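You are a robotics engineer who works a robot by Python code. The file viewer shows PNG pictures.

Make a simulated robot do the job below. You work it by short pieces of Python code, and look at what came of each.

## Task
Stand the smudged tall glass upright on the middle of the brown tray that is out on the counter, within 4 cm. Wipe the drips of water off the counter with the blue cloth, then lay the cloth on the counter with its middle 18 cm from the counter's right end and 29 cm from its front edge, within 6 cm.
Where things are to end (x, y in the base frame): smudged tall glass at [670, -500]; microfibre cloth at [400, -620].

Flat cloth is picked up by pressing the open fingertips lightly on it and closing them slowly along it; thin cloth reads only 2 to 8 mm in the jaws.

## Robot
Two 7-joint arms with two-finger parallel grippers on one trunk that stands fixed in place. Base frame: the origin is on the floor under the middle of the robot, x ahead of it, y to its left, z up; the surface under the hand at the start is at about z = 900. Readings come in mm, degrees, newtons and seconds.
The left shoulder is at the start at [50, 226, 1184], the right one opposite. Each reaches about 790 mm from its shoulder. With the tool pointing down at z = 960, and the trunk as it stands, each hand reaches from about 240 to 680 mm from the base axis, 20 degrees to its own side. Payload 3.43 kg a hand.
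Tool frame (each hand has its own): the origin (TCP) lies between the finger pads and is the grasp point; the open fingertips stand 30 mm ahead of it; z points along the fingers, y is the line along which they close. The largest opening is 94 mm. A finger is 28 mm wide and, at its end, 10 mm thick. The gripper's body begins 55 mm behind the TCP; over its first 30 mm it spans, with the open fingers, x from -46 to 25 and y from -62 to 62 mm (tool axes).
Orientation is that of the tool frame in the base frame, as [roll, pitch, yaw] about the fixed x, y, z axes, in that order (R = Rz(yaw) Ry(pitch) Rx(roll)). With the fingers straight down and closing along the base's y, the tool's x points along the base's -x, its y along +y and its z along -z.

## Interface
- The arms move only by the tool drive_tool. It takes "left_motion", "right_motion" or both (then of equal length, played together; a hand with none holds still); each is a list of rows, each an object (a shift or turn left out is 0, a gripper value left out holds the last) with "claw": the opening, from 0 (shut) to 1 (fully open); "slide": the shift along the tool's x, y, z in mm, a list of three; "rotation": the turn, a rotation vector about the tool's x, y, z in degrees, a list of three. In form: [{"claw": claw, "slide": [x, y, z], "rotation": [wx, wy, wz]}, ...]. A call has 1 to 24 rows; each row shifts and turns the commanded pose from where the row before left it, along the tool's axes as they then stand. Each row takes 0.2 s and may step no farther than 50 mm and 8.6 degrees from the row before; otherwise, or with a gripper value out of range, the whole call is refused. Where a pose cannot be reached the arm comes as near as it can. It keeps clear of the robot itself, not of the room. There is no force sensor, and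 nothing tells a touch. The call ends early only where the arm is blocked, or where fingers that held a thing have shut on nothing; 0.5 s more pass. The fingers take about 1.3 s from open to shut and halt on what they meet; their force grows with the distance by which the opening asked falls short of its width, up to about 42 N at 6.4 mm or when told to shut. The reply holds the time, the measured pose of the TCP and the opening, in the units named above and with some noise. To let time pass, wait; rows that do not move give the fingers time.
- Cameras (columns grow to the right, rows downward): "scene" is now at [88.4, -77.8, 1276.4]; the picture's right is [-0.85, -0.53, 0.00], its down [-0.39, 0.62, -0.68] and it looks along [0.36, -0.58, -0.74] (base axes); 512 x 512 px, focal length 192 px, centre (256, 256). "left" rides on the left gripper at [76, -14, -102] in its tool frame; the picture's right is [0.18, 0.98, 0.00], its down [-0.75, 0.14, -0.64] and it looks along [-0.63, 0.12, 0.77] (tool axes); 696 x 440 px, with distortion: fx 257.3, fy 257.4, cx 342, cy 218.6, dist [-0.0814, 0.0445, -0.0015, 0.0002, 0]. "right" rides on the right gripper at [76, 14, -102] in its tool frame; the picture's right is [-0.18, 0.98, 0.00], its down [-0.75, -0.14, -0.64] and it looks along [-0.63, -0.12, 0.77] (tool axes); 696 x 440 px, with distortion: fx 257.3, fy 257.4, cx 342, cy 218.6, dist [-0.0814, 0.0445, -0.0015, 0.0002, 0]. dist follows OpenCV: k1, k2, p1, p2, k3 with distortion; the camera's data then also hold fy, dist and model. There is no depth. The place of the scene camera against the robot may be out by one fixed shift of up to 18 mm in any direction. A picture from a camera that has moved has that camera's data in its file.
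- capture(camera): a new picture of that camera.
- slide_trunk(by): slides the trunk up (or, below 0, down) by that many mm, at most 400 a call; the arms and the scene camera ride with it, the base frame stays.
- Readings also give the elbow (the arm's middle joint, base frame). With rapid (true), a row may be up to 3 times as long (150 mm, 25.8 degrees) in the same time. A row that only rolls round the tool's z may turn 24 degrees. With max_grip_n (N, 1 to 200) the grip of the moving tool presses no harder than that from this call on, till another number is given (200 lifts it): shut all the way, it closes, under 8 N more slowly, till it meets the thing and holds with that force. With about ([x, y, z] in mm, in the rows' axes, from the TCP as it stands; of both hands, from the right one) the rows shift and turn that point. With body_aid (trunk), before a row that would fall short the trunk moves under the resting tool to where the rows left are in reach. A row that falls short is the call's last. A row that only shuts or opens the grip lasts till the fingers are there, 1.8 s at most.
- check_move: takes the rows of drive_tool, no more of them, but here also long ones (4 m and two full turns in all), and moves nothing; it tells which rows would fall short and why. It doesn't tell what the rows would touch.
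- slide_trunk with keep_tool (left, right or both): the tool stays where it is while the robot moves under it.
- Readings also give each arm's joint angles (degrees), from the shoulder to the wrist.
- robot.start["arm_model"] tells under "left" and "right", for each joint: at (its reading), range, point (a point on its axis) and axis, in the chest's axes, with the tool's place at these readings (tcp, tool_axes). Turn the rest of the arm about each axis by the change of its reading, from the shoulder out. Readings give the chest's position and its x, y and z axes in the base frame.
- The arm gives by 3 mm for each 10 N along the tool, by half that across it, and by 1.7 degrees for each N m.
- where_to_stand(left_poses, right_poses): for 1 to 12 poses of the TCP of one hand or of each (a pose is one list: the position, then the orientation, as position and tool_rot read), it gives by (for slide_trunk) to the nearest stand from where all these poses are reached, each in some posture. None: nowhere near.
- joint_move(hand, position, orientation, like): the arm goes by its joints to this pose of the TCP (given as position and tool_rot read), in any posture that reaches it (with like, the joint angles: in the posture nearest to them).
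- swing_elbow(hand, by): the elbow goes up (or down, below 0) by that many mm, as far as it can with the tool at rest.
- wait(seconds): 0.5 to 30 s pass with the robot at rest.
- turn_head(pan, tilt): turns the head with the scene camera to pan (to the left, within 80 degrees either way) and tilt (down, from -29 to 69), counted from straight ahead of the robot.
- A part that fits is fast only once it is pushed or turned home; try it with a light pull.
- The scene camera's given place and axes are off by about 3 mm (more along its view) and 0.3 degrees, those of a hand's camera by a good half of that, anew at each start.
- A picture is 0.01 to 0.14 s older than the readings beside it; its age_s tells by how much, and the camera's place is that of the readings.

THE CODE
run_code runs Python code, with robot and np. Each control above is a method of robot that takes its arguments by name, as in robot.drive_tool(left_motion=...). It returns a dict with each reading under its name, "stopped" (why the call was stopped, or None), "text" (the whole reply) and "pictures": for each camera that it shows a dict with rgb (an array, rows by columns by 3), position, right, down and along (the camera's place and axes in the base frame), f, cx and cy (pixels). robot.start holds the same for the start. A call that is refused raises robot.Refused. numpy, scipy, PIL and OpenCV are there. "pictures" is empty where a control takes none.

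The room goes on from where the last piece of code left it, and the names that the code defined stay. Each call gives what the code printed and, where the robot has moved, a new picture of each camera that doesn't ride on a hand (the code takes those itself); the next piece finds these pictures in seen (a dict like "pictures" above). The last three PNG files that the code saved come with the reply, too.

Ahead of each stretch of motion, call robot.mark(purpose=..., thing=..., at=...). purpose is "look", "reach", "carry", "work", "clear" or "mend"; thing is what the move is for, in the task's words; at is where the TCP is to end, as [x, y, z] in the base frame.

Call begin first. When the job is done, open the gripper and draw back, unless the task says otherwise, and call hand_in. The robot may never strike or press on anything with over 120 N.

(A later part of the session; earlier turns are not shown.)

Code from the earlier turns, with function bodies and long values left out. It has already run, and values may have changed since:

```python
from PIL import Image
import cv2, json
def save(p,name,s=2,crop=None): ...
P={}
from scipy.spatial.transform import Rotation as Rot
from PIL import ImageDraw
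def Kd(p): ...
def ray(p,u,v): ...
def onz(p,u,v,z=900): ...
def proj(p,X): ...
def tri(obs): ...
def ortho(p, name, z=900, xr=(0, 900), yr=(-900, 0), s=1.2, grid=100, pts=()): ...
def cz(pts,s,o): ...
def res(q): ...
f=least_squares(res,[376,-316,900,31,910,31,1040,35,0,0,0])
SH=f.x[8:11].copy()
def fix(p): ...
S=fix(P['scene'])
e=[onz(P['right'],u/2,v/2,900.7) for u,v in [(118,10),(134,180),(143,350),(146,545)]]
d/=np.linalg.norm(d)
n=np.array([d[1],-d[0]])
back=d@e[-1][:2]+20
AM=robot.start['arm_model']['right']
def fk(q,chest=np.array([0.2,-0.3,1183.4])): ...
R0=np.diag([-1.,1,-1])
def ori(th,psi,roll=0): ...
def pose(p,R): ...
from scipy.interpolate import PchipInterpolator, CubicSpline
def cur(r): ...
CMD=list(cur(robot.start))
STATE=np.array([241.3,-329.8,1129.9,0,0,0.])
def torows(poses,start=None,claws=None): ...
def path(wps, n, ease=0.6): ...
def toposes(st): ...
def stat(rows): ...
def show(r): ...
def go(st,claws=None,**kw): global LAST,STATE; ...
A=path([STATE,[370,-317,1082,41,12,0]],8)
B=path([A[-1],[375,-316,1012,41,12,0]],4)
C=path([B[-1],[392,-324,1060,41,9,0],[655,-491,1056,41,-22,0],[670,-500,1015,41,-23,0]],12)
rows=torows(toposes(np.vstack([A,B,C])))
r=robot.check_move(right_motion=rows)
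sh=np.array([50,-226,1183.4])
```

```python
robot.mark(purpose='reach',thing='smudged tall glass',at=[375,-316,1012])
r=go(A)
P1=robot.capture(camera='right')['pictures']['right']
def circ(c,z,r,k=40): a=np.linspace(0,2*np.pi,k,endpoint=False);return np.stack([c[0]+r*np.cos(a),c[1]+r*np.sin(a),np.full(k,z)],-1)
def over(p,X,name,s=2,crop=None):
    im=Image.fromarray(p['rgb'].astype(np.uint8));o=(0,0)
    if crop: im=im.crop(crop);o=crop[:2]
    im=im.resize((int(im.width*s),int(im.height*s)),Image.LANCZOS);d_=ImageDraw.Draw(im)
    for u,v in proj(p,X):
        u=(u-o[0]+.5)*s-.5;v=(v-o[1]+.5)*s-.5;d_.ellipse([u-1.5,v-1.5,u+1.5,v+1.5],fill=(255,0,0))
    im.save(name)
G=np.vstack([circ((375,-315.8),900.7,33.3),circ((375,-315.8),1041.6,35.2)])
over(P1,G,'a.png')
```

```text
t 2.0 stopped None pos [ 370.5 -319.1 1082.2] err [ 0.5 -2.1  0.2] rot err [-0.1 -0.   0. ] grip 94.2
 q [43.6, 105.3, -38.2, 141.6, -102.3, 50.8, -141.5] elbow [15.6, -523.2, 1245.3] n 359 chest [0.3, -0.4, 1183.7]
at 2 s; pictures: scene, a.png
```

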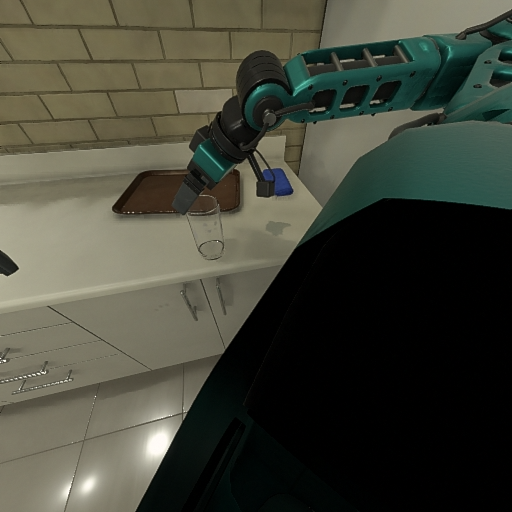

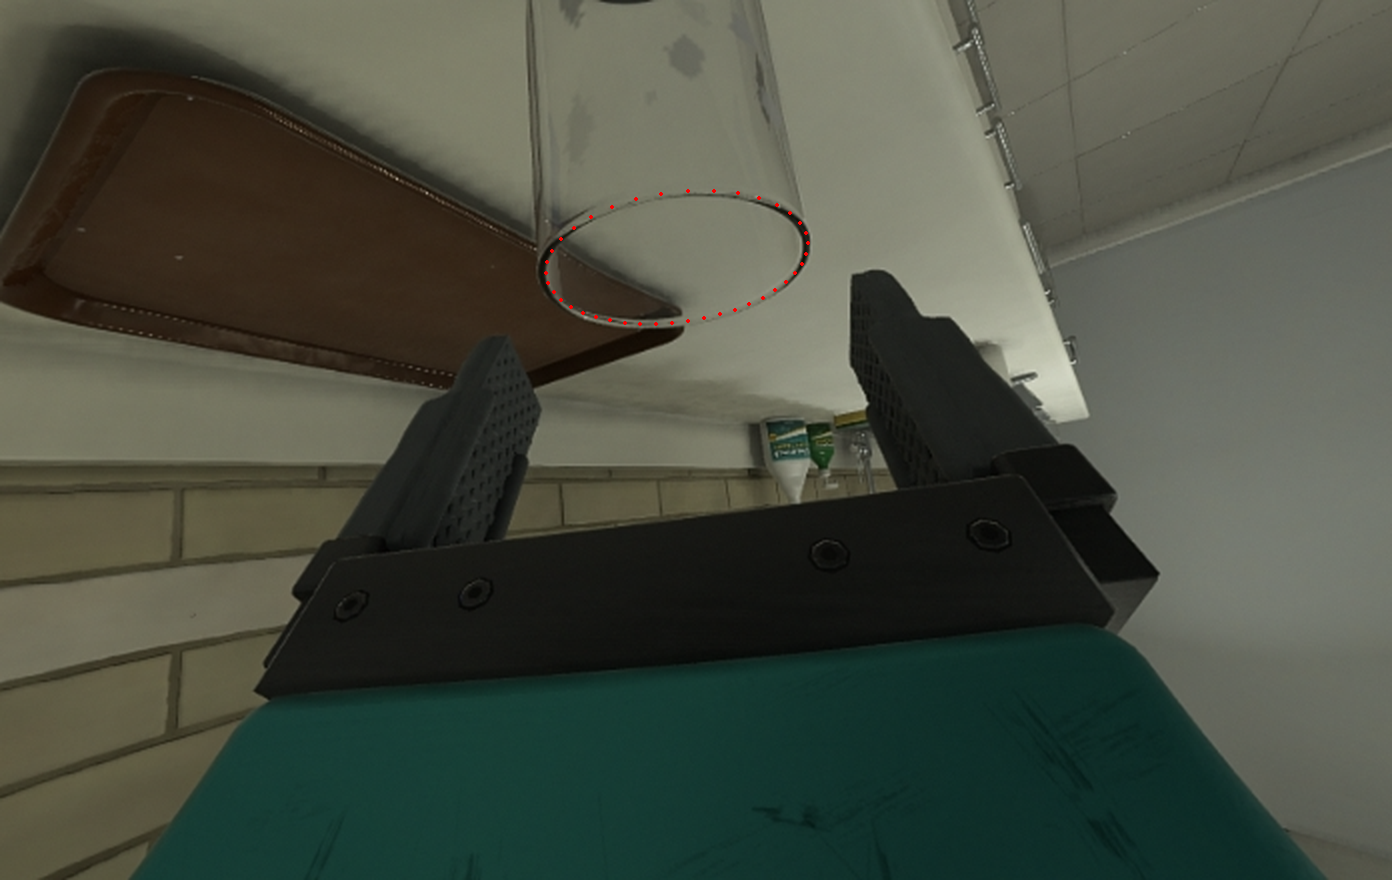

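```python
S1=fix(seen['scene'])
def meas(k=6): return np.mean([robot.capture(camera='scene')['right_position'] for _ in range(k)],0)
try:
    m=meas();print(m)
except Exception as ex: print(ex); m=np.array(r['right_position'])
CMD[0]=m.copy()
B=path([np.r_[m,41,12,0],[375,-316,1012,41,12,0]],4)
r=go(B)
r=go([STATE],claws=[0.0],max_grip_n=20)
P2=robot.capture(camera='right')['pictures']['right'];over(P2,G,'a.png')
ortho(S1,'o1.png',z=920,pts=[(670,-500),(400,-620)],xr=(200,1000),yr=(-1000,-200),s=1.2)
ortho(P1,'o2.png',z=920,pts=[(670,-500),(400,-620)],xr=(200,1000),yr=(-1000,-200),s=1.2);
```

```text
'right_position'
t 3.3 stopped None pos [ 374.8 -315.  1011.5] err [-0.2  1.  -0.5] rot err [-0.1 -0.  -0.1] grip 94.2
 q [37.1, 100.7, -48.3, 141.4, -123.1, 44.6, -132.0] elbow [33.7, -528.4, 1225.0] n 350 chest [0.2, -0.3, 1183.7]
t 5.0 stopped None pos [ 374.8 -315.  1011.3] err [-0.2  1.  -0.7] rot err [ 0. -0.  0.] grip 74.4
 q [37.1, 100.7, -48.4, 141.4, -123.1, 44.5, -132.0] elbow [33.7, -528.4, 1225.0] n 350 chest [0.2, -0.3, 1183.7]
at 5 s; pictures: scene, a.png, o1.png, o2.png
```

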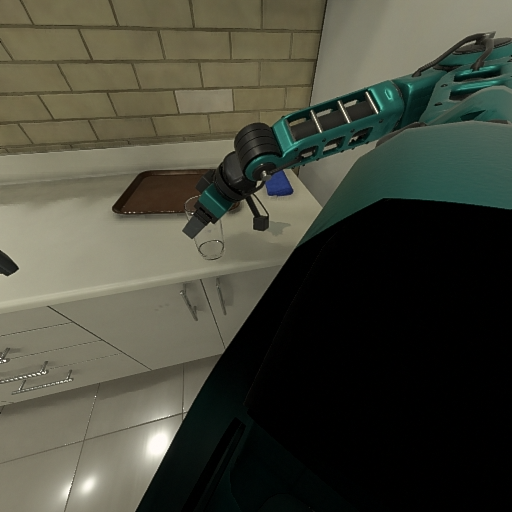

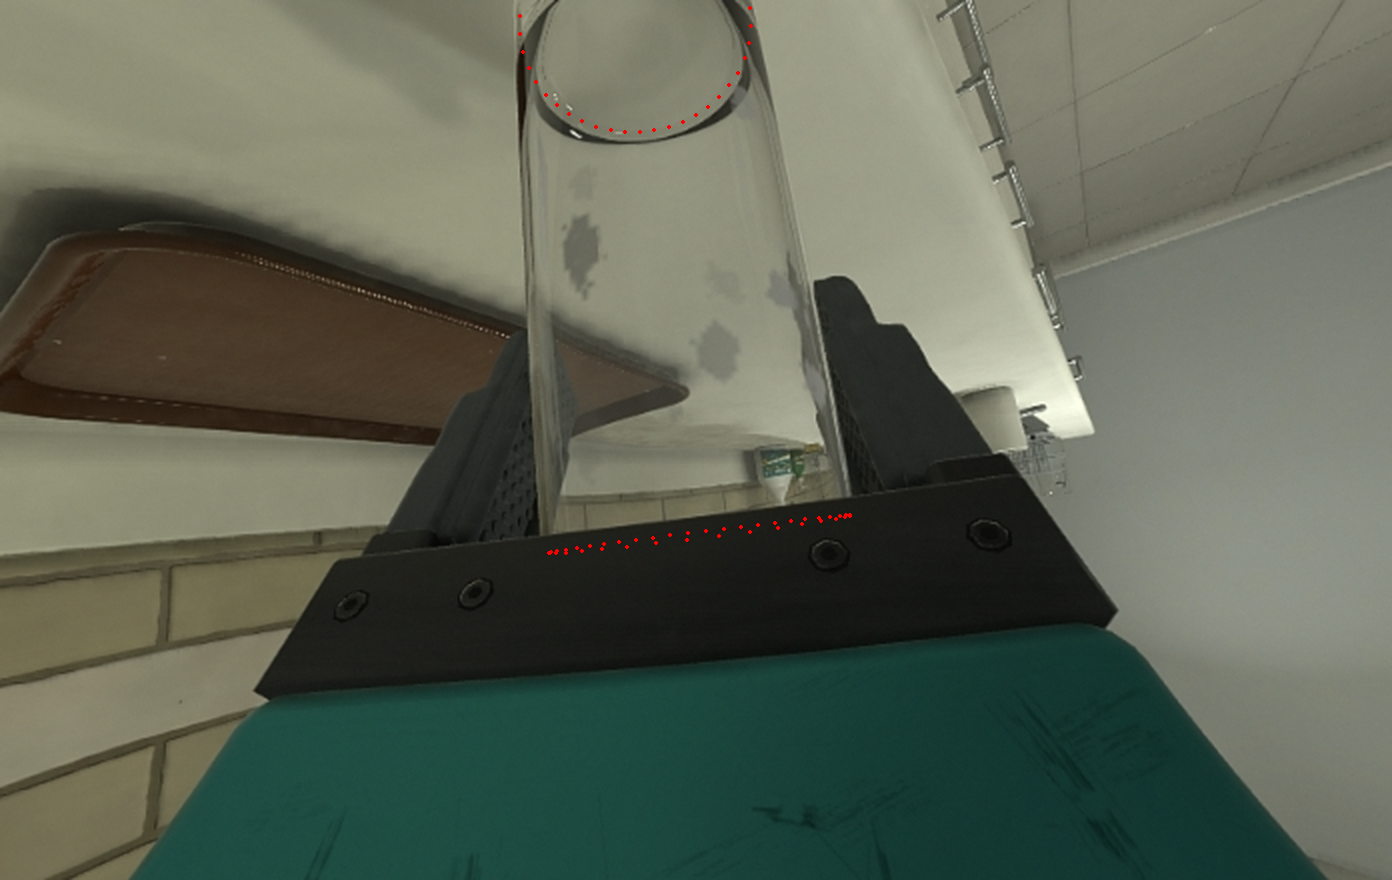

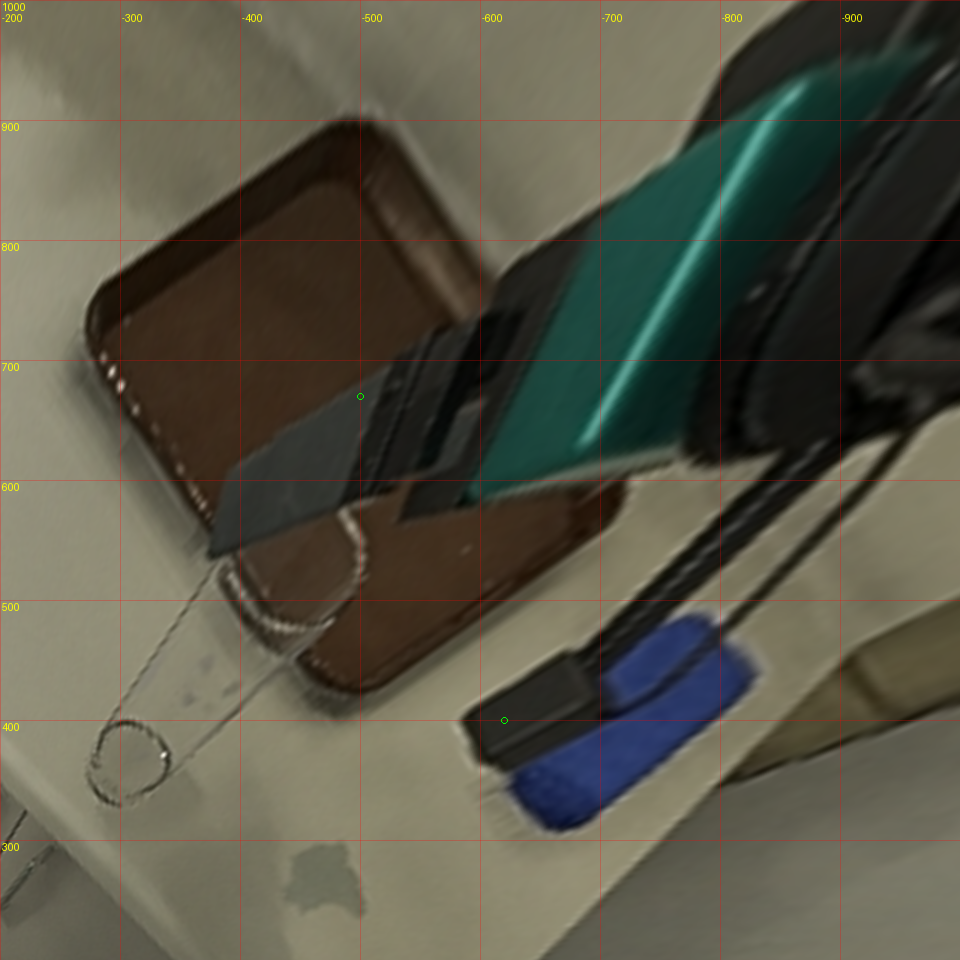

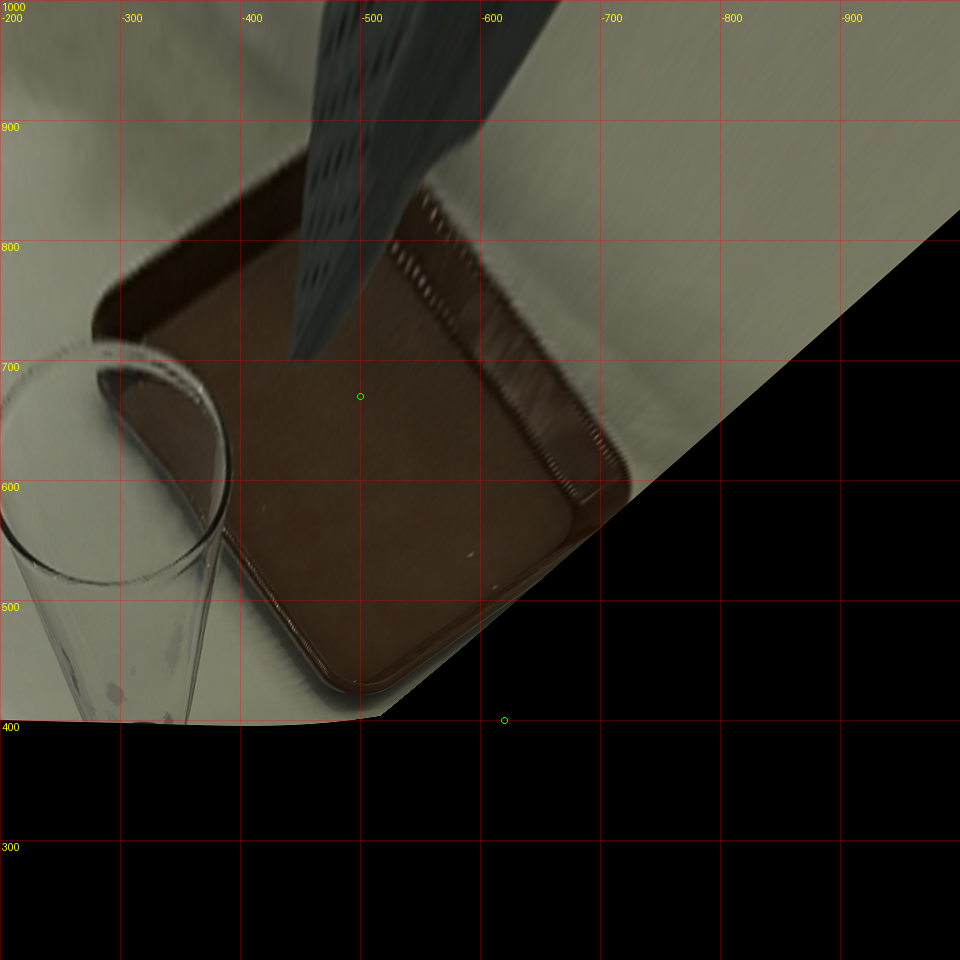

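```python
print(tri([(P1,89,128.5),(P2,80.4,178.4)]),tri([(P1,40.3,114.5),(P2,29.2,166.5)]),tri([(P1,89,128.5),(P2,80.4,178.4),(S,*cz([(752,212)],6,(100,150))[0])]))
robot.mark(purpose='carry',thing='smudged tall glass',at=[667,-499,1015])
C=path([STATE,[392,-324,1058,41,9,0],[645,-486,1056,41,-21,0],[667,-499,1030,41,-23,0]],17)
print(stat(torows(toposes(C))))
r=go(C)
P3=robot.capture(camera='right')['pictures']['right']
pg,Rg=np.array([374.8,-315,1011.3]),ori(41,12)
def held(r): p,R=cur(r);return (G-pg)@Rg@R.T+p
over(P3,held(r),'a.png')
```

```text
(array([ 577.26185612, -626.42685699,  895.13801186]), [np.float64(0.3605089213810532), np.float64(0.36050892138093005)]) (array([ 568.52694842, -671.95873916,  879.5535038 ]), [np.float64(0.44985488409231644), np.float64(0.4498548840923013)]) (array([ 574.57675029, -624.05019079,  896.4030573 ]), [np.float64(0.5204110606140686), np.float64(0.41813885297315334), np.float64(0.3301523148066133)])
(np.float64(43.4), np.float64(4.3))
t 8.9 stopped None pos [ 666.9 -498.4 1030.2] err [-0.1  0.6  0.2] rot err [-0.1  0.2 -0.1] grip 74.3
 q [67.8, 44.8, -43.6, 54.6, -137.1, 66.0, -156.0] elbow [263.7, -430.6, 1109.5] n 118 chest [0.4, -0.4, 1183.7]
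at 9 s; pictures: scene, a.png
```

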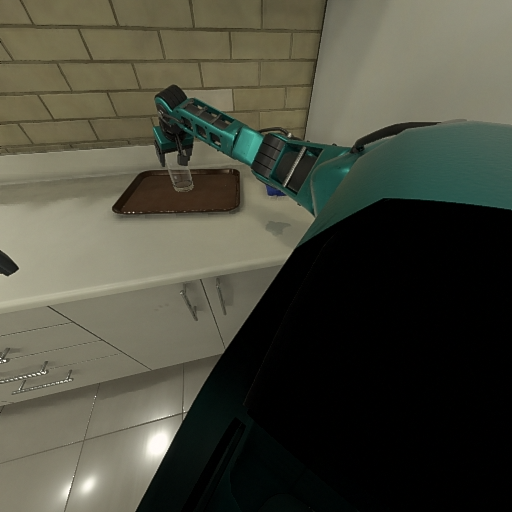

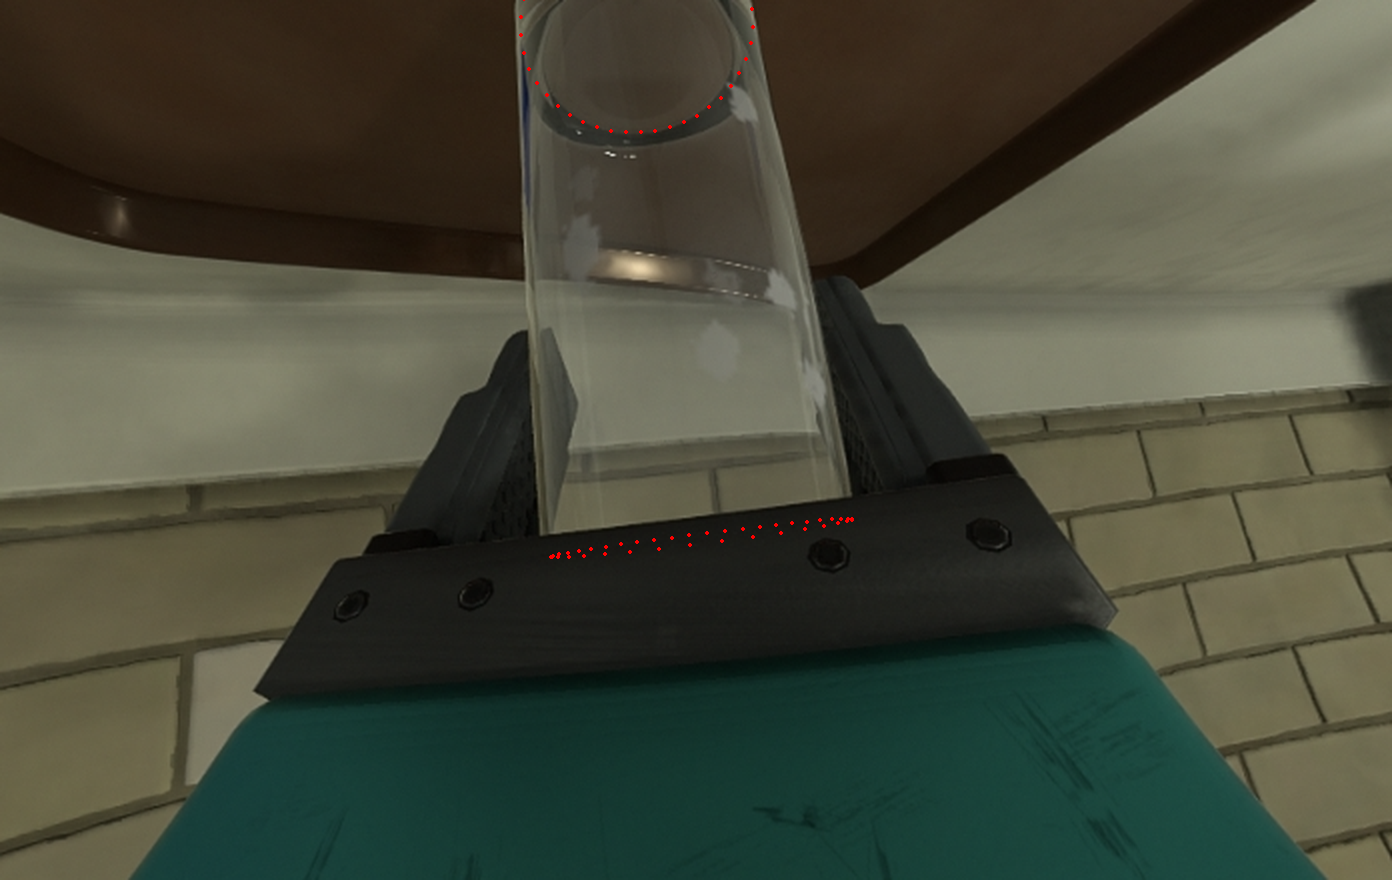

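```python
r=go([[667,-499,z,41,-23,0] for z in (1023,1017.5,1014,1012.2)])
P4=robot.capture(camera='right')['pictures']['right'];over(P4,held(r),'a.png')
```

```text
t 9.9 stopped None pos [ 666.1 -498.4 1016.6] err [-0.9  0.6  4.4] rot err [-0.  -0.2 -0. ] grip 74.3
 q [66.2, 44.8, -43.9, 54.4, -137.1, 64.0, -155.5] elbow [260.3, -430.0, 1109.3] n 120 chest [-0.1, -0.0, 1183.8]
at 10 s; pictures: scene, a.png
```

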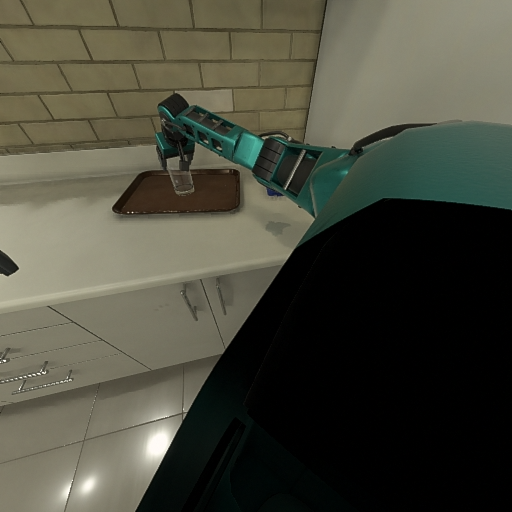

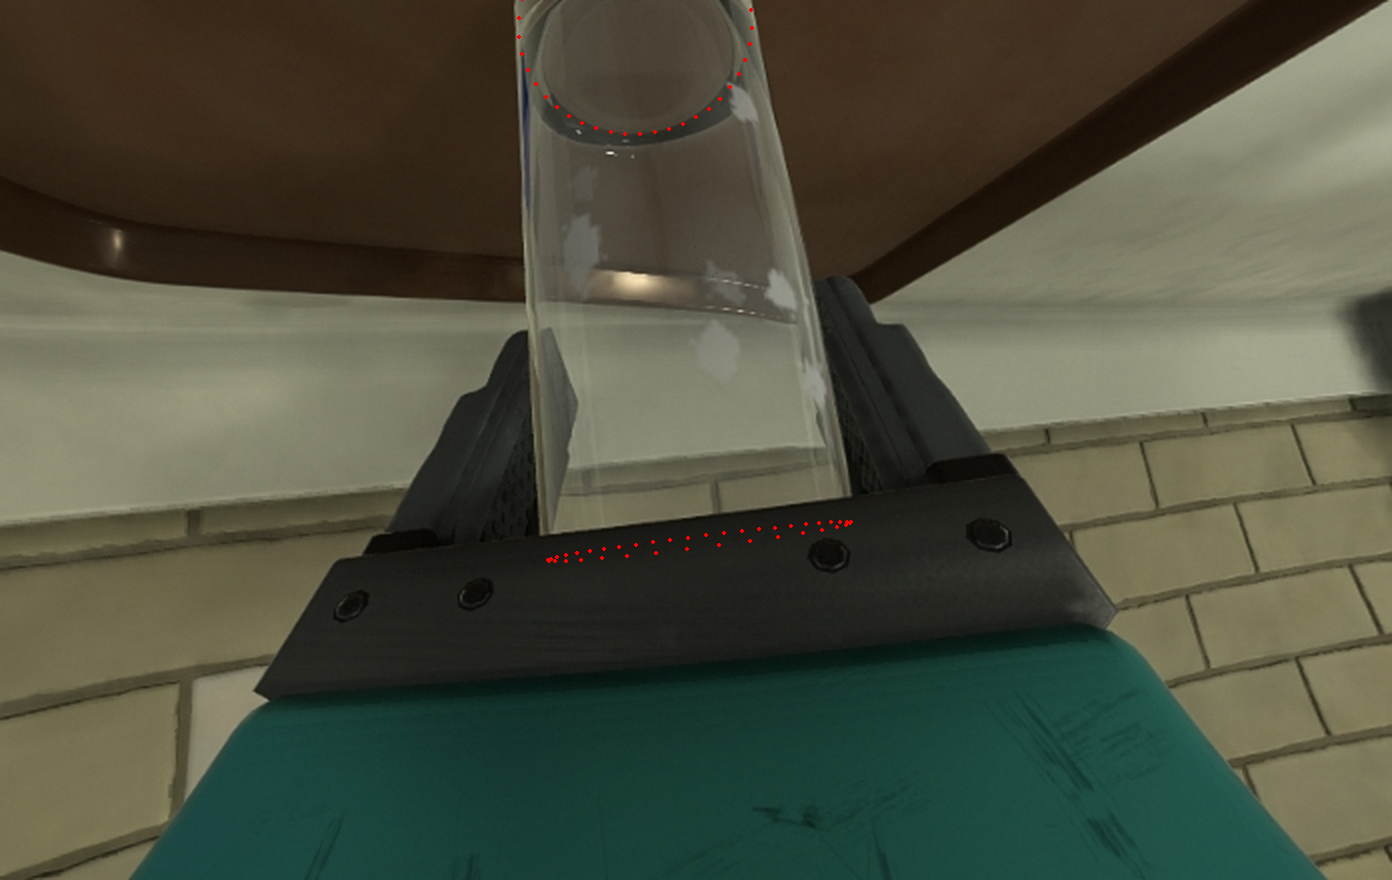

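```python
D1=path([[667,-499,1016,41,-23,0],[612,-476,1083,41,-23,0]],4,ease=0.3)
D2=path([D1[-1],[560,-490,1092,38,-28,0],[375,-697,1018,21,-52,0]],11,ease=0.5)
rows=torows(toposes(np.vstack([D1,D2])));print(stat(rows),robot.check_move(right_motion=rows)['text'])
robot.mark(purpose='clear',thing='smudged tall glass',at=[612,-476,1083])
r=go([[667,-499,1015,41,-23,0],[667,-499,1015,41,-23,0]]+list(D1),claws=[1,1]+[None]*4)
robot.mark(purpose='reach',thing='blue cloth',at=[398,-725,938])
r=go(D2)
P5=robot.capture(camera='right')['pictures']['right'];save(P5,'a.png')
ortho(P5,'o1.png',z=920,xr=(250,550),yr=(-900,-580),s=3,grid=50)
ortho(P['right'],'o2.png',z=920,xr=(250,550),yr=(-900,-580),s=3,grid=50);
```

```text
(np.float64(43.9), np.float64(4.3)) every row is in reach
t 11.5 stopped None pos [ 612.6 -475.7 1081.5] err [ 0.6  0.3 -1.5] rot err [ 0.  -0.1 -0. ] grip 94.1
 q [65.2, 55.0, -42.2, 77.2, -133.7, 77.7, -146.9] elbow [225.6, -466.5, 1120.5] n 170 chest [0.3, -0.3, 1183.7]
t 14.2 stopped None pos [ 373.8 -699.  1018.5] err [-1.2 -2.   0.5] rot err [ 0.1 -0.  -0.1] grip 94.1
 q [39.9, 92.9, -41.1, 72.5, -99.1, 72.0, -145.4] elbow [60.5, -531.5, 1197.0] n 333 chest [-0.0, -0.4, 1185.4]
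at 14 s; pictures: scene, a.png, o1.png, o2.png
```

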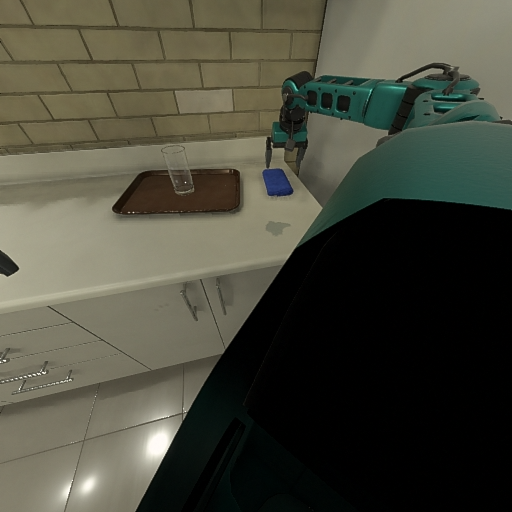

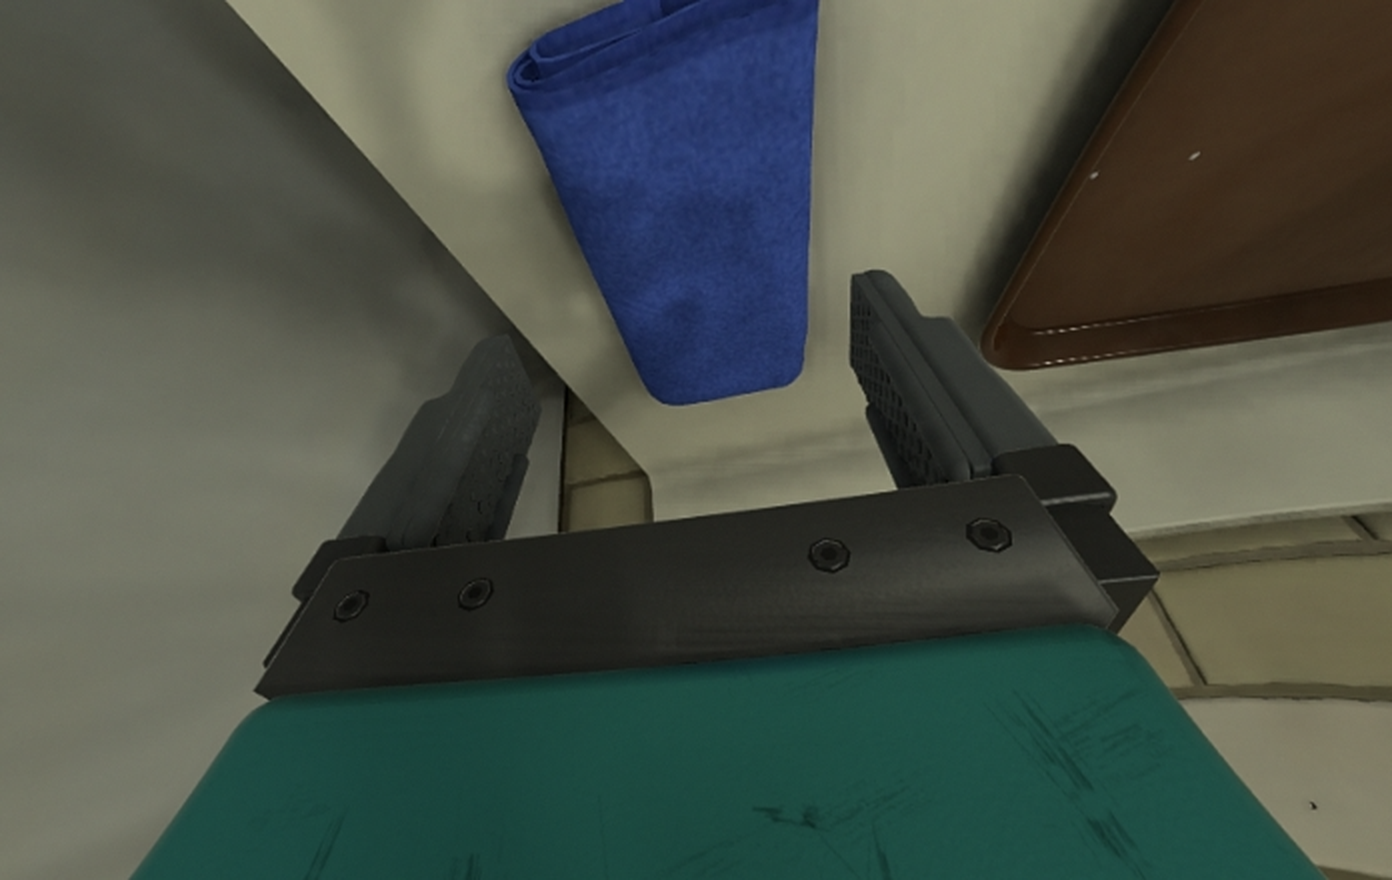

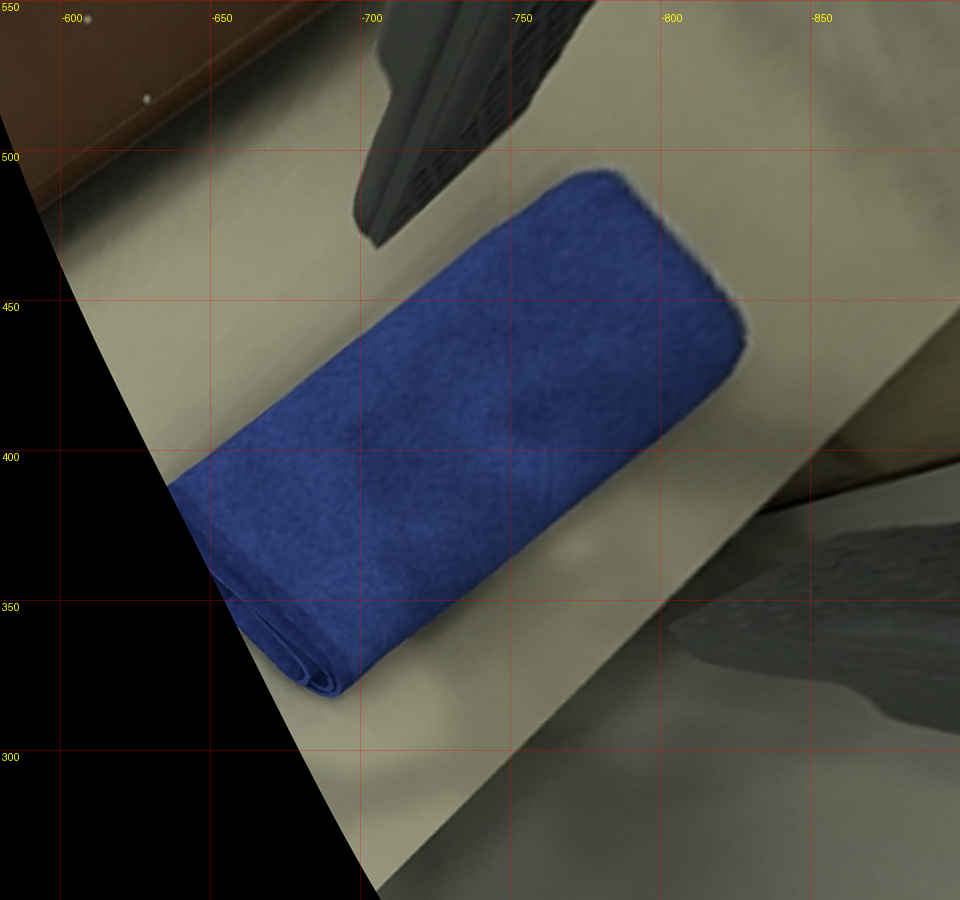

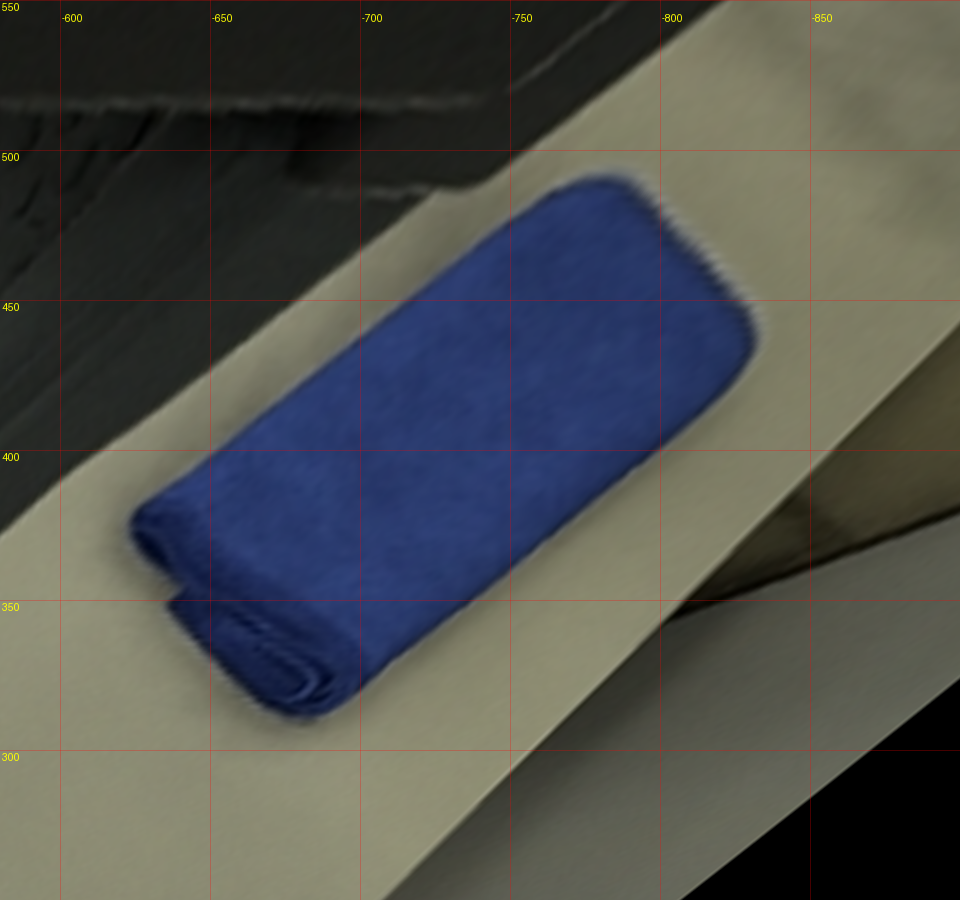

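```python
S5=fix(seen['scene'])
ax=np.array([np.cos(np.radians(-52)),np.sin(np.radians(-52))]);mm=np.array([-ax[1],ax[0]])
def edges(p,z,a,ax=ax,mm=mm,c=np.array([400,-730.])):
    t=np.arange(-70,70,0.25);X=np.c_[c+a*ax+t[:,None]*mm,np.full(len(t),z)]
    uv=proj(p,X).astype(np.float32);v=cv2.remap(p['rgb'].astype(np.float32),uv[None,:,0],uv[None,:,1],cv2.INTER_LINEAR)[0]
    b=v[:,2]-v[:,0];i=np.where(b>8)[0]
    if not len(i): return np.nan,np.nan
    g=np.gradient(v[:,0]);lo=i[0]-12+np.argmin(g[i[0]-12:i[0]+12]);hi=i[-1]-12+np.argmax(g[i[-1]-12:i[-1]+12])
    return t[lo],t[hi],t[i[0]],t[i[-1]]
for z in (912,920,926):
  print('z',z)
  for a in (-70,-50,-30,-10,10,30,50,70):
    print(a,np.array(edges(P5,z,a)),np.array(edges(P['right'],z,a)))
print('cam lateral',(P5['position'][:2]-[400,-730])@mm,(P['right']['position'][:2]-[400,-730])@mm)
p,R=cur(LAST)
F=np.array([[x,y,z] for y in (-47,47) for x in (-14,14) for z in (30,15,0,-15,-30)])
over(P5,F@R.T+p,'a.png',5,(220,120,480,300))
save(S5,'b.png',8,(150,135,310,245))
# tray speck
print(tri([(P1,89,128.5),(P5,597,77.6)]))
```

```text
z 912
-70 [-44.25  50.75 -44.    50.75] [-47.25  47.5  -48.    48.75]
-50 [-43.25  50.25 -43.25  50.5 ] [-46.75  47.5  -46.75  48.25]
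-30 [-43.5   50.25 -43.75  50.5 ] [-46.75  47.75 -47.    48.5 ]
-10 [-43.5   50.25 -43.75  50.75] [-47.25  48.   -47.25  48.5 ]
10 [-43.    50.   -43.25  50.75] [-46.5   47.5  -46.75  48.5 ]
30 [-42.75  50.25 -42.75  50.75] [-46.    48.25 -46.25  48.5 ]
50 [-42.5   51.25 -42.5   51.5 ] [-45.25  48.75 -45.75  49.  ]
70 [-42.25  50.5  -42.25  51.25] [-45.5   47.75 -45.75  48.75]
z 920
-70 [-41.5   48.5  -41.5   48.75] [-44.    48.   -44.5   48.75]
-50 [-40.5   48.5  -40.5   48.75] [-44.25  47.5  -44.    49.  ]
-30 [-40.75  48.   -41.25  48.75] [-44.    48.5  -44.25  49.25]
-10 [-40.5  48.5 -41.   49. ] [-43.75  47.75 -44.25  49.25]
10 [-40.25  48.25 -40.25  49.  ] [-43.   49.  -43.5  49. ]
30 [-39.75  49.   -40.25  49.25] [-42.75  48.5  -43.    49.5 ]
50 [-39.25  49.75 -40.    49.75] [-42.5  48.5 -43.   49.5]
70 [-39.25  48.25 -39.5   48.5 ] [-42.    47.75 -42.25  48.25]
z 926
-70 [-39.    47.25 -39.25  47.5 ] [-41.25  48.   -41.75  49.25]
-50 [-38.75  47.   -39.    47.25] [-41.5   48.75 -42.    49.5 ]
-30 [-39.    47.   -39.25  47.5 ] [-42.    49.25 -42.25  49.5 ]
-10 [-38.75  47.5  -39.    47.5 ] [-41.25  48.75 -41.75  49.5 ]
10 [-38.25  47.25 -38.5   47.5 ] [-41.5   48.75 -41.    49.5 ]
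30 [-38.    48.   -38.25  48.  ] [-40.25  49.   -40.75  49.75]
50 [-37.75  48.5  -38.    48.25] [-40.5   48.75 -40.5   49.5 ]
70 [-37.25  46.75 -37.    47.25] [-39.25  48.   -39.5   47.75]
cam lateral 12.0575803739012 69.83182954608785
(array([ 558.14167655, -609.31479558,  908.3881979 ]), [np.float64(0.9304535839181579), np.float64(0.9304535839182023)])
at 14 s; pictures: a.png, b.png
```

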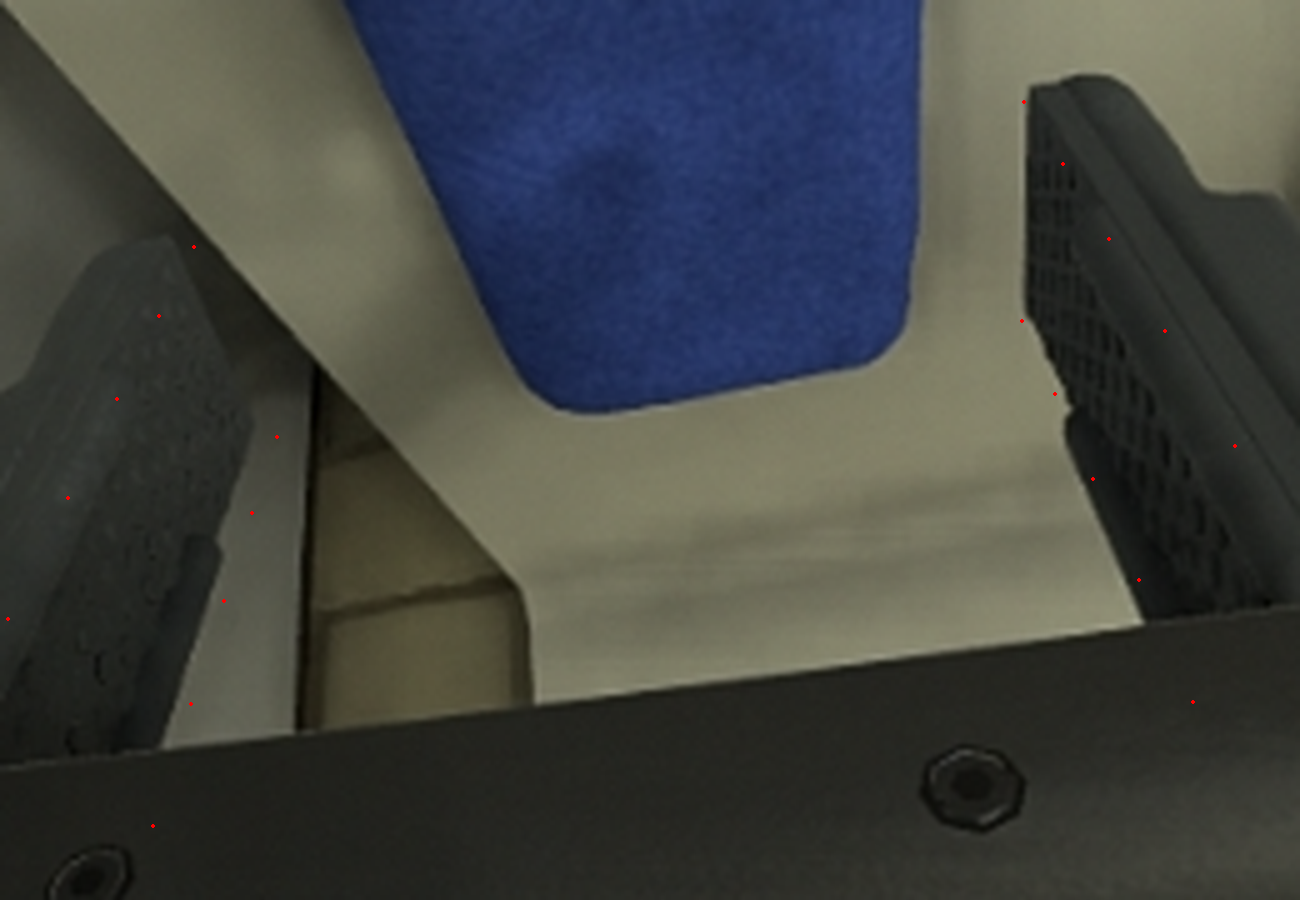

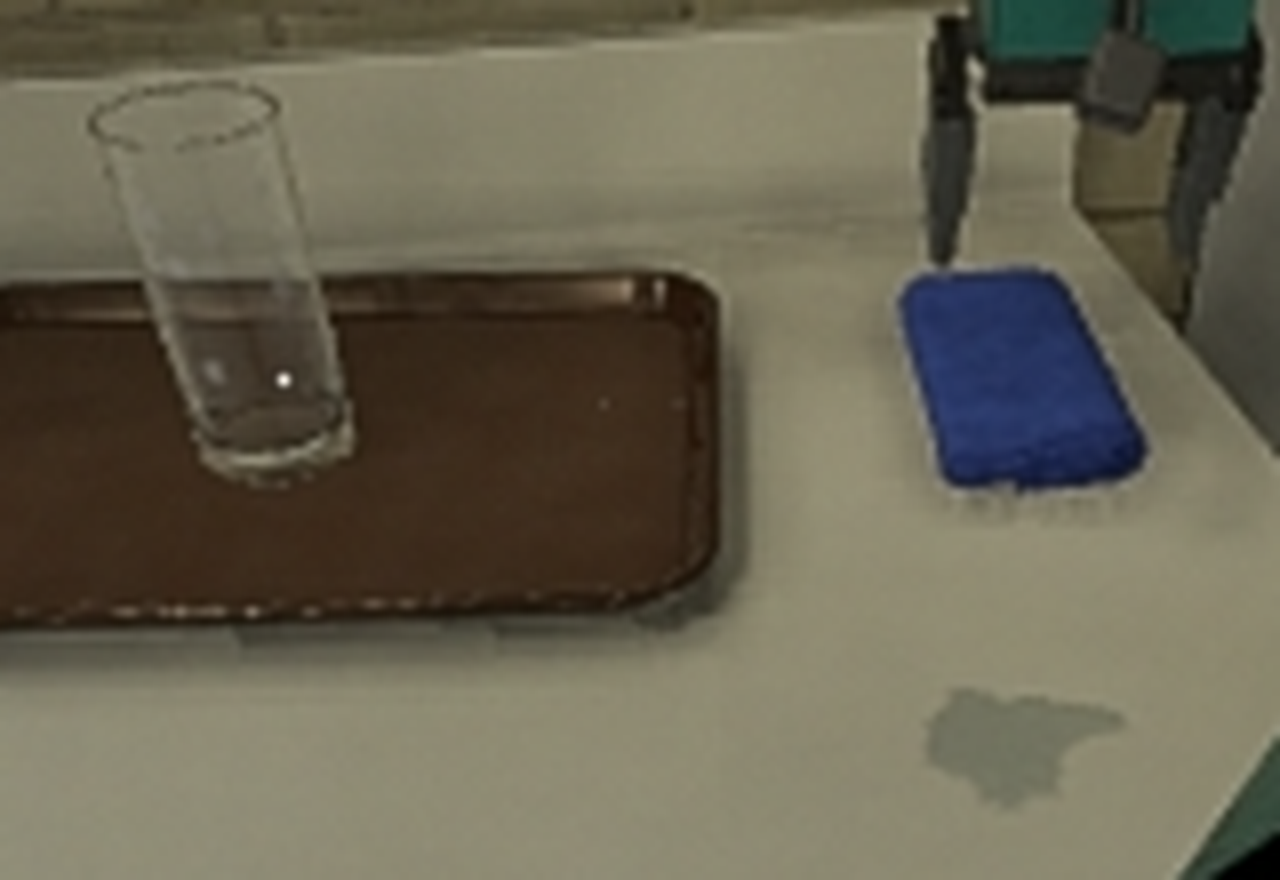

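```python
for uv in [(283.2,195),(280,262)]:
    rr=ray(P5,*uv);t=(back-d@P5['position'][:2])/(d@rr[:2]);X=P5['position']+t*rr;print(X.round(),n@X[:2])
print(tri([(P5,325,237.5),(P['right'],73,273)]))
lo,hi=np.array(AM['range']).T
def ikstep(q,p,R,it=8):
    q=np.array(q,float)
    for _ in range(it):
        p0,Rr_,_p=fk(q);U,_s,Vt=np.linalg.svd(Rr_);Rr_=U@Vt
        e=np.r_[p-p0,300*Rot.from_matrix(R@Rr_.T).as_rotvec()]
        J=np.zeros((6,7))
        for i in range(7):
            q2=q.copy();q2[i]+=.1;p2,R2,_p=fk(q2);U,_s,Vt=np.linalg.svd(R2);R2=U@Vt
            J[:,i]=np.r_[p2-p0,300*Rot.from_matrix(R2@Rr_.T).as_rotvec()]/.1
        q=np.clip(q+J.T@np.linalg.solve(J@J.T+.01*np.eye(6),e),lo,hi)
        if np.linalg.norm(e)<.2:break
    return q
def sim(q,st,verbose=False):
    for s in st:
        q=ikstep(q,np.array(s[:3]),ori(*s[3:]))
    el=fk(q)[2][3];print(np.round(st[-1]),q.round(),el.round(),'n',round(n@el[:2]));return q
q=sim([37.1, 100.7, -48.4, 141.4, -123.1, 44.5, -132.0],C)
q=sim([65.2, 55.0, -42.2, 77.2, -133.7, 77.7, -146.9],D2)
GP=np.r_[np.array([400,-730])-4*ax+4.1*mm,936.5,21,-51.6,0]
E=path([STATE,GP],5);print(robot.check_move(right_motion=torows(toposes(E)))['text'])
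qg=sim(LAST['right_joint angles'],E)
for yaw in (-20,-52,-75,-90,-110,-135):
    sim(qg,path([GP,[275,-500,936,21,yaw,0]],10))
```

```text
[  433. -1032.   780.] 423.39201067970066
[  433. -1032.   923.] 422.97010520198506
(array([  573.81546765, -1139.6615187 ,   805.28692527]), [np.float64(1.748545969087525), np.float64(1.7485459690875298)])
[ 667. -499. 1030.   41.  -23.    0.] [  67.   44.  -42.   54. -138.   67. -157.] [ 265. -428. 1110.] n 115
[ 375. -697. 1018.   21.  -52.    0.] [  41.   93.  -42.   73. -100.   73. -145.] [  61. -530. 1194.] n 331
every row is in reach
[ 401. -724.  936.   21.  -52.    0.] [  40.   80.  -42.   56. -106.   66. -153.] [ 106. -522. 1141.] n 295
[ 275. -500.  936.   21.  -20.    0.] [  26.  121.  -65.  126. -106.   30. -133.] [  -4. -496. 1314.] n 353
[ 275. -500.  936.   21.  -52.    0.] [  26.  116.  -59.  129. -116.   49.  -91.] [   8. -507. 1294.] n 353
[ 275. -500.  936.   21.  -75.    0.] [  26.  110.  -54.  127. -114.   63.  -70.] [  21. -517. 1269.] n 350
[ 275. -500.  936.   21.  -90.    0.] [  27.  106.  -52.  125. -111.   73.  -58.] [  30. -522. 1250.] n 348
[ 275. -500.  936.   21. -110.    0.] [  29.  101.  -49.  120. -107.   83.  -42.] [  42. -527. 1226.] n 343
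[ 275. -500.  936.   21. -135.    0.] [  31.   96.  -48.  114. -101.   91.  -24.] [  54. -530. 1204.] n 336
at 14 s; pictures: scene
```

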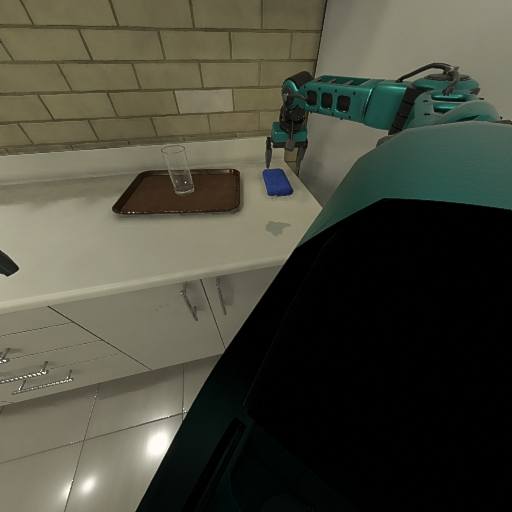

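```python
robot.mark(purpose='reach',thing='blue cloth',at=[float(x) for x in GP[:3].round()])
CMD[0]=CMD[0]+0.5*(cur(LAST)[0]-CMD[0])
pre=GP.copy();pre[2]=962
r=go(path([STATE,pre],4))
P6=robot.capture(camera='right')['pictures']['right']
p,R=cur(r);print('lateral',(p[:2]-[400,-730])@mm,'along',(p[:2]-[400,-730])@ax)
over(P6,F@R.T+p,'a.png',4,(170,60,520,300))
for z in (912,920):
  for a in (-30,-10,50):print(z,a,edges(P6,z,a))
```

```text
t 15.4 stopped None pos [ 400.  -723.5  961.5] err [-0.8  0.8 -0.5] rot err [ 0.2 -0.1 -0.5] grip 94.1
 q [42.1, 80.6, -39.9, 57.6, -106.6, 69.6, -152.3] elbow [102.8, -518.5, 1150.0] n 294 chest [0.1, -0.5, 1185.4]
lateral 4.001799589616779 along -5.122069898443693
912 -30 (np.float64(-44.0), np.float64(49.5), np.float64(-44.25), np.float64(50.0))
912 -10 (np.float64(-44.25), np.float64(50.0), np.float64(-44.5), np.float64(50.25))
912 50 (np.float64(-42.5), np.float64(50.25), np.float64(-42.5), np.float64(51.0))
920 -30 (np.float64(-40.0), np.float64(47.75), np.float64(-40.0), np.float64(47.75))
920 -10 (np.float64(-40.25), np.float64(48.0), np.float64(-40.25), np.float64(48.25))
920 50 (np.float64(-38.25), np.float64(48.75), np.float64(-38.25), np.float64(48.75))
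at 15 s; pictures: scene, a.png
```

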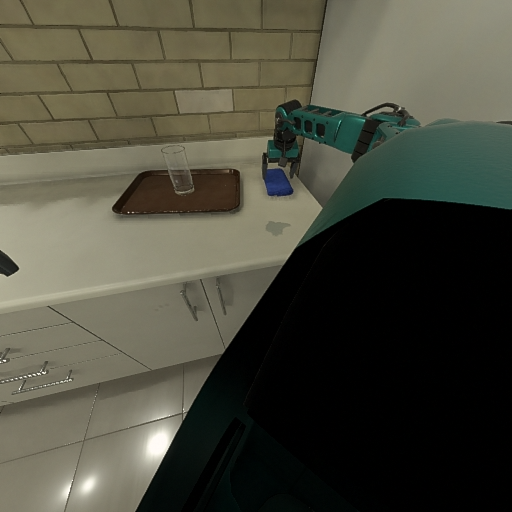

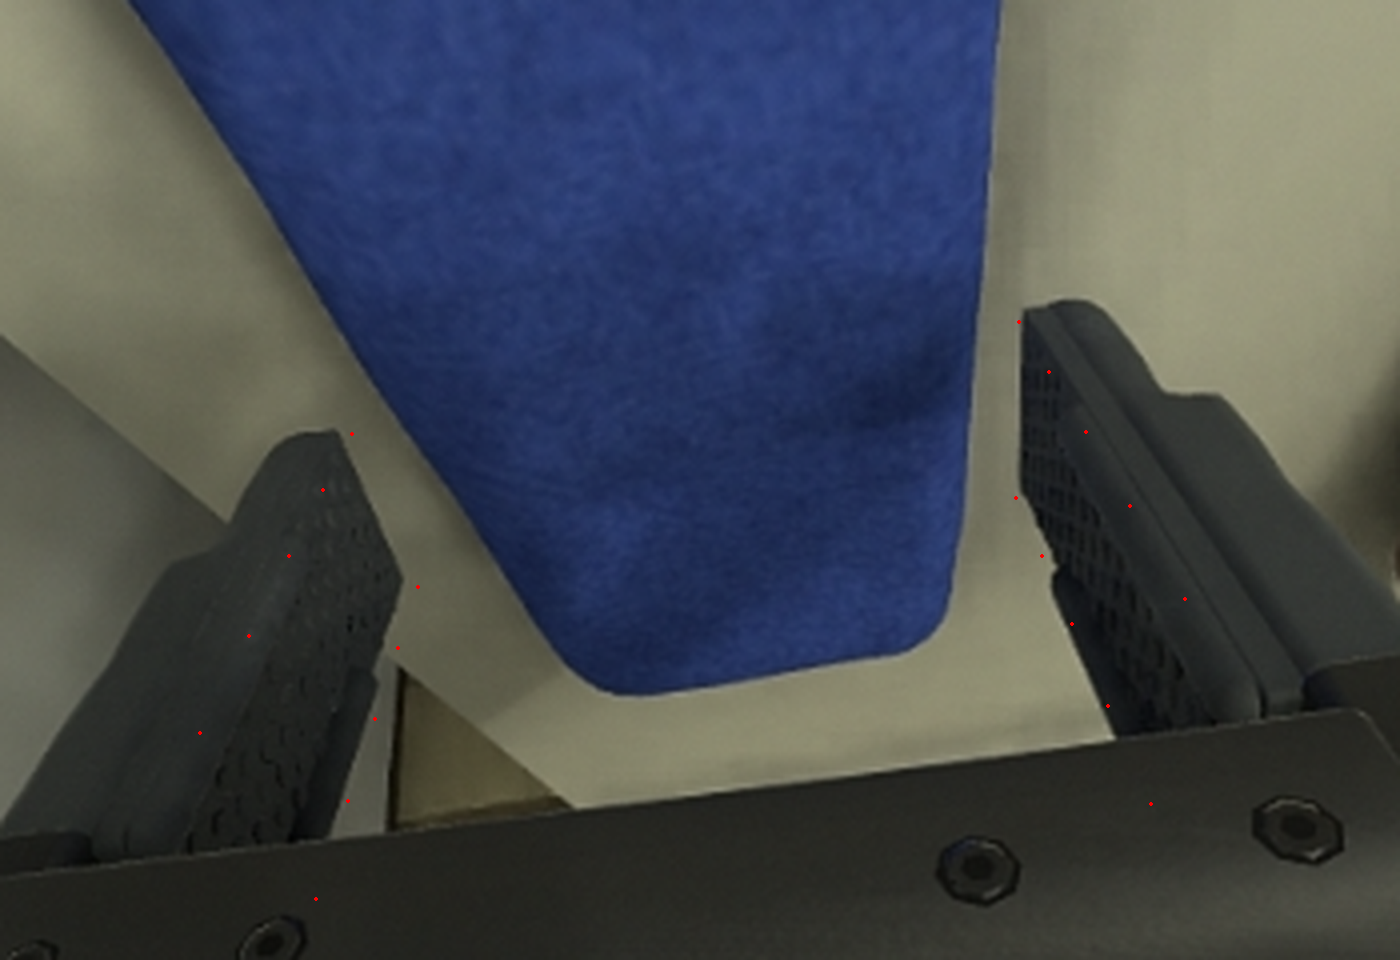

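```python
st=[np.r_[GP[:2]+0.3*mm,z,GP[3:]] for z in (954,946,940,937)]
r=go(st)
P7=robot.capture(camera='right')['pictures']['right']
p,R=cur(r);print('lateral',(p[:2]-[400,-730])@mm,'along',(p[:2]-[400,-730])@ax)
save(P7,'a.png')
```

```text
t 16.5 stopped None pos [ 399.3 -722.5  935.7] err [-1.7  1.6 -1.3] rot err [ 0.1 -0.  -0.6] grip 94.1
 q [39.4, 79.6, -41.0, 56.8, -105.8, 66.0, -151.6] elbow [104.4, -519.4, 1141.8] n 293 chest [0.1, -0.4, 1185.4]
lateral 4.065853537417741 along -6.341043684778369
at 17 s; pictures: scene, a.png
```

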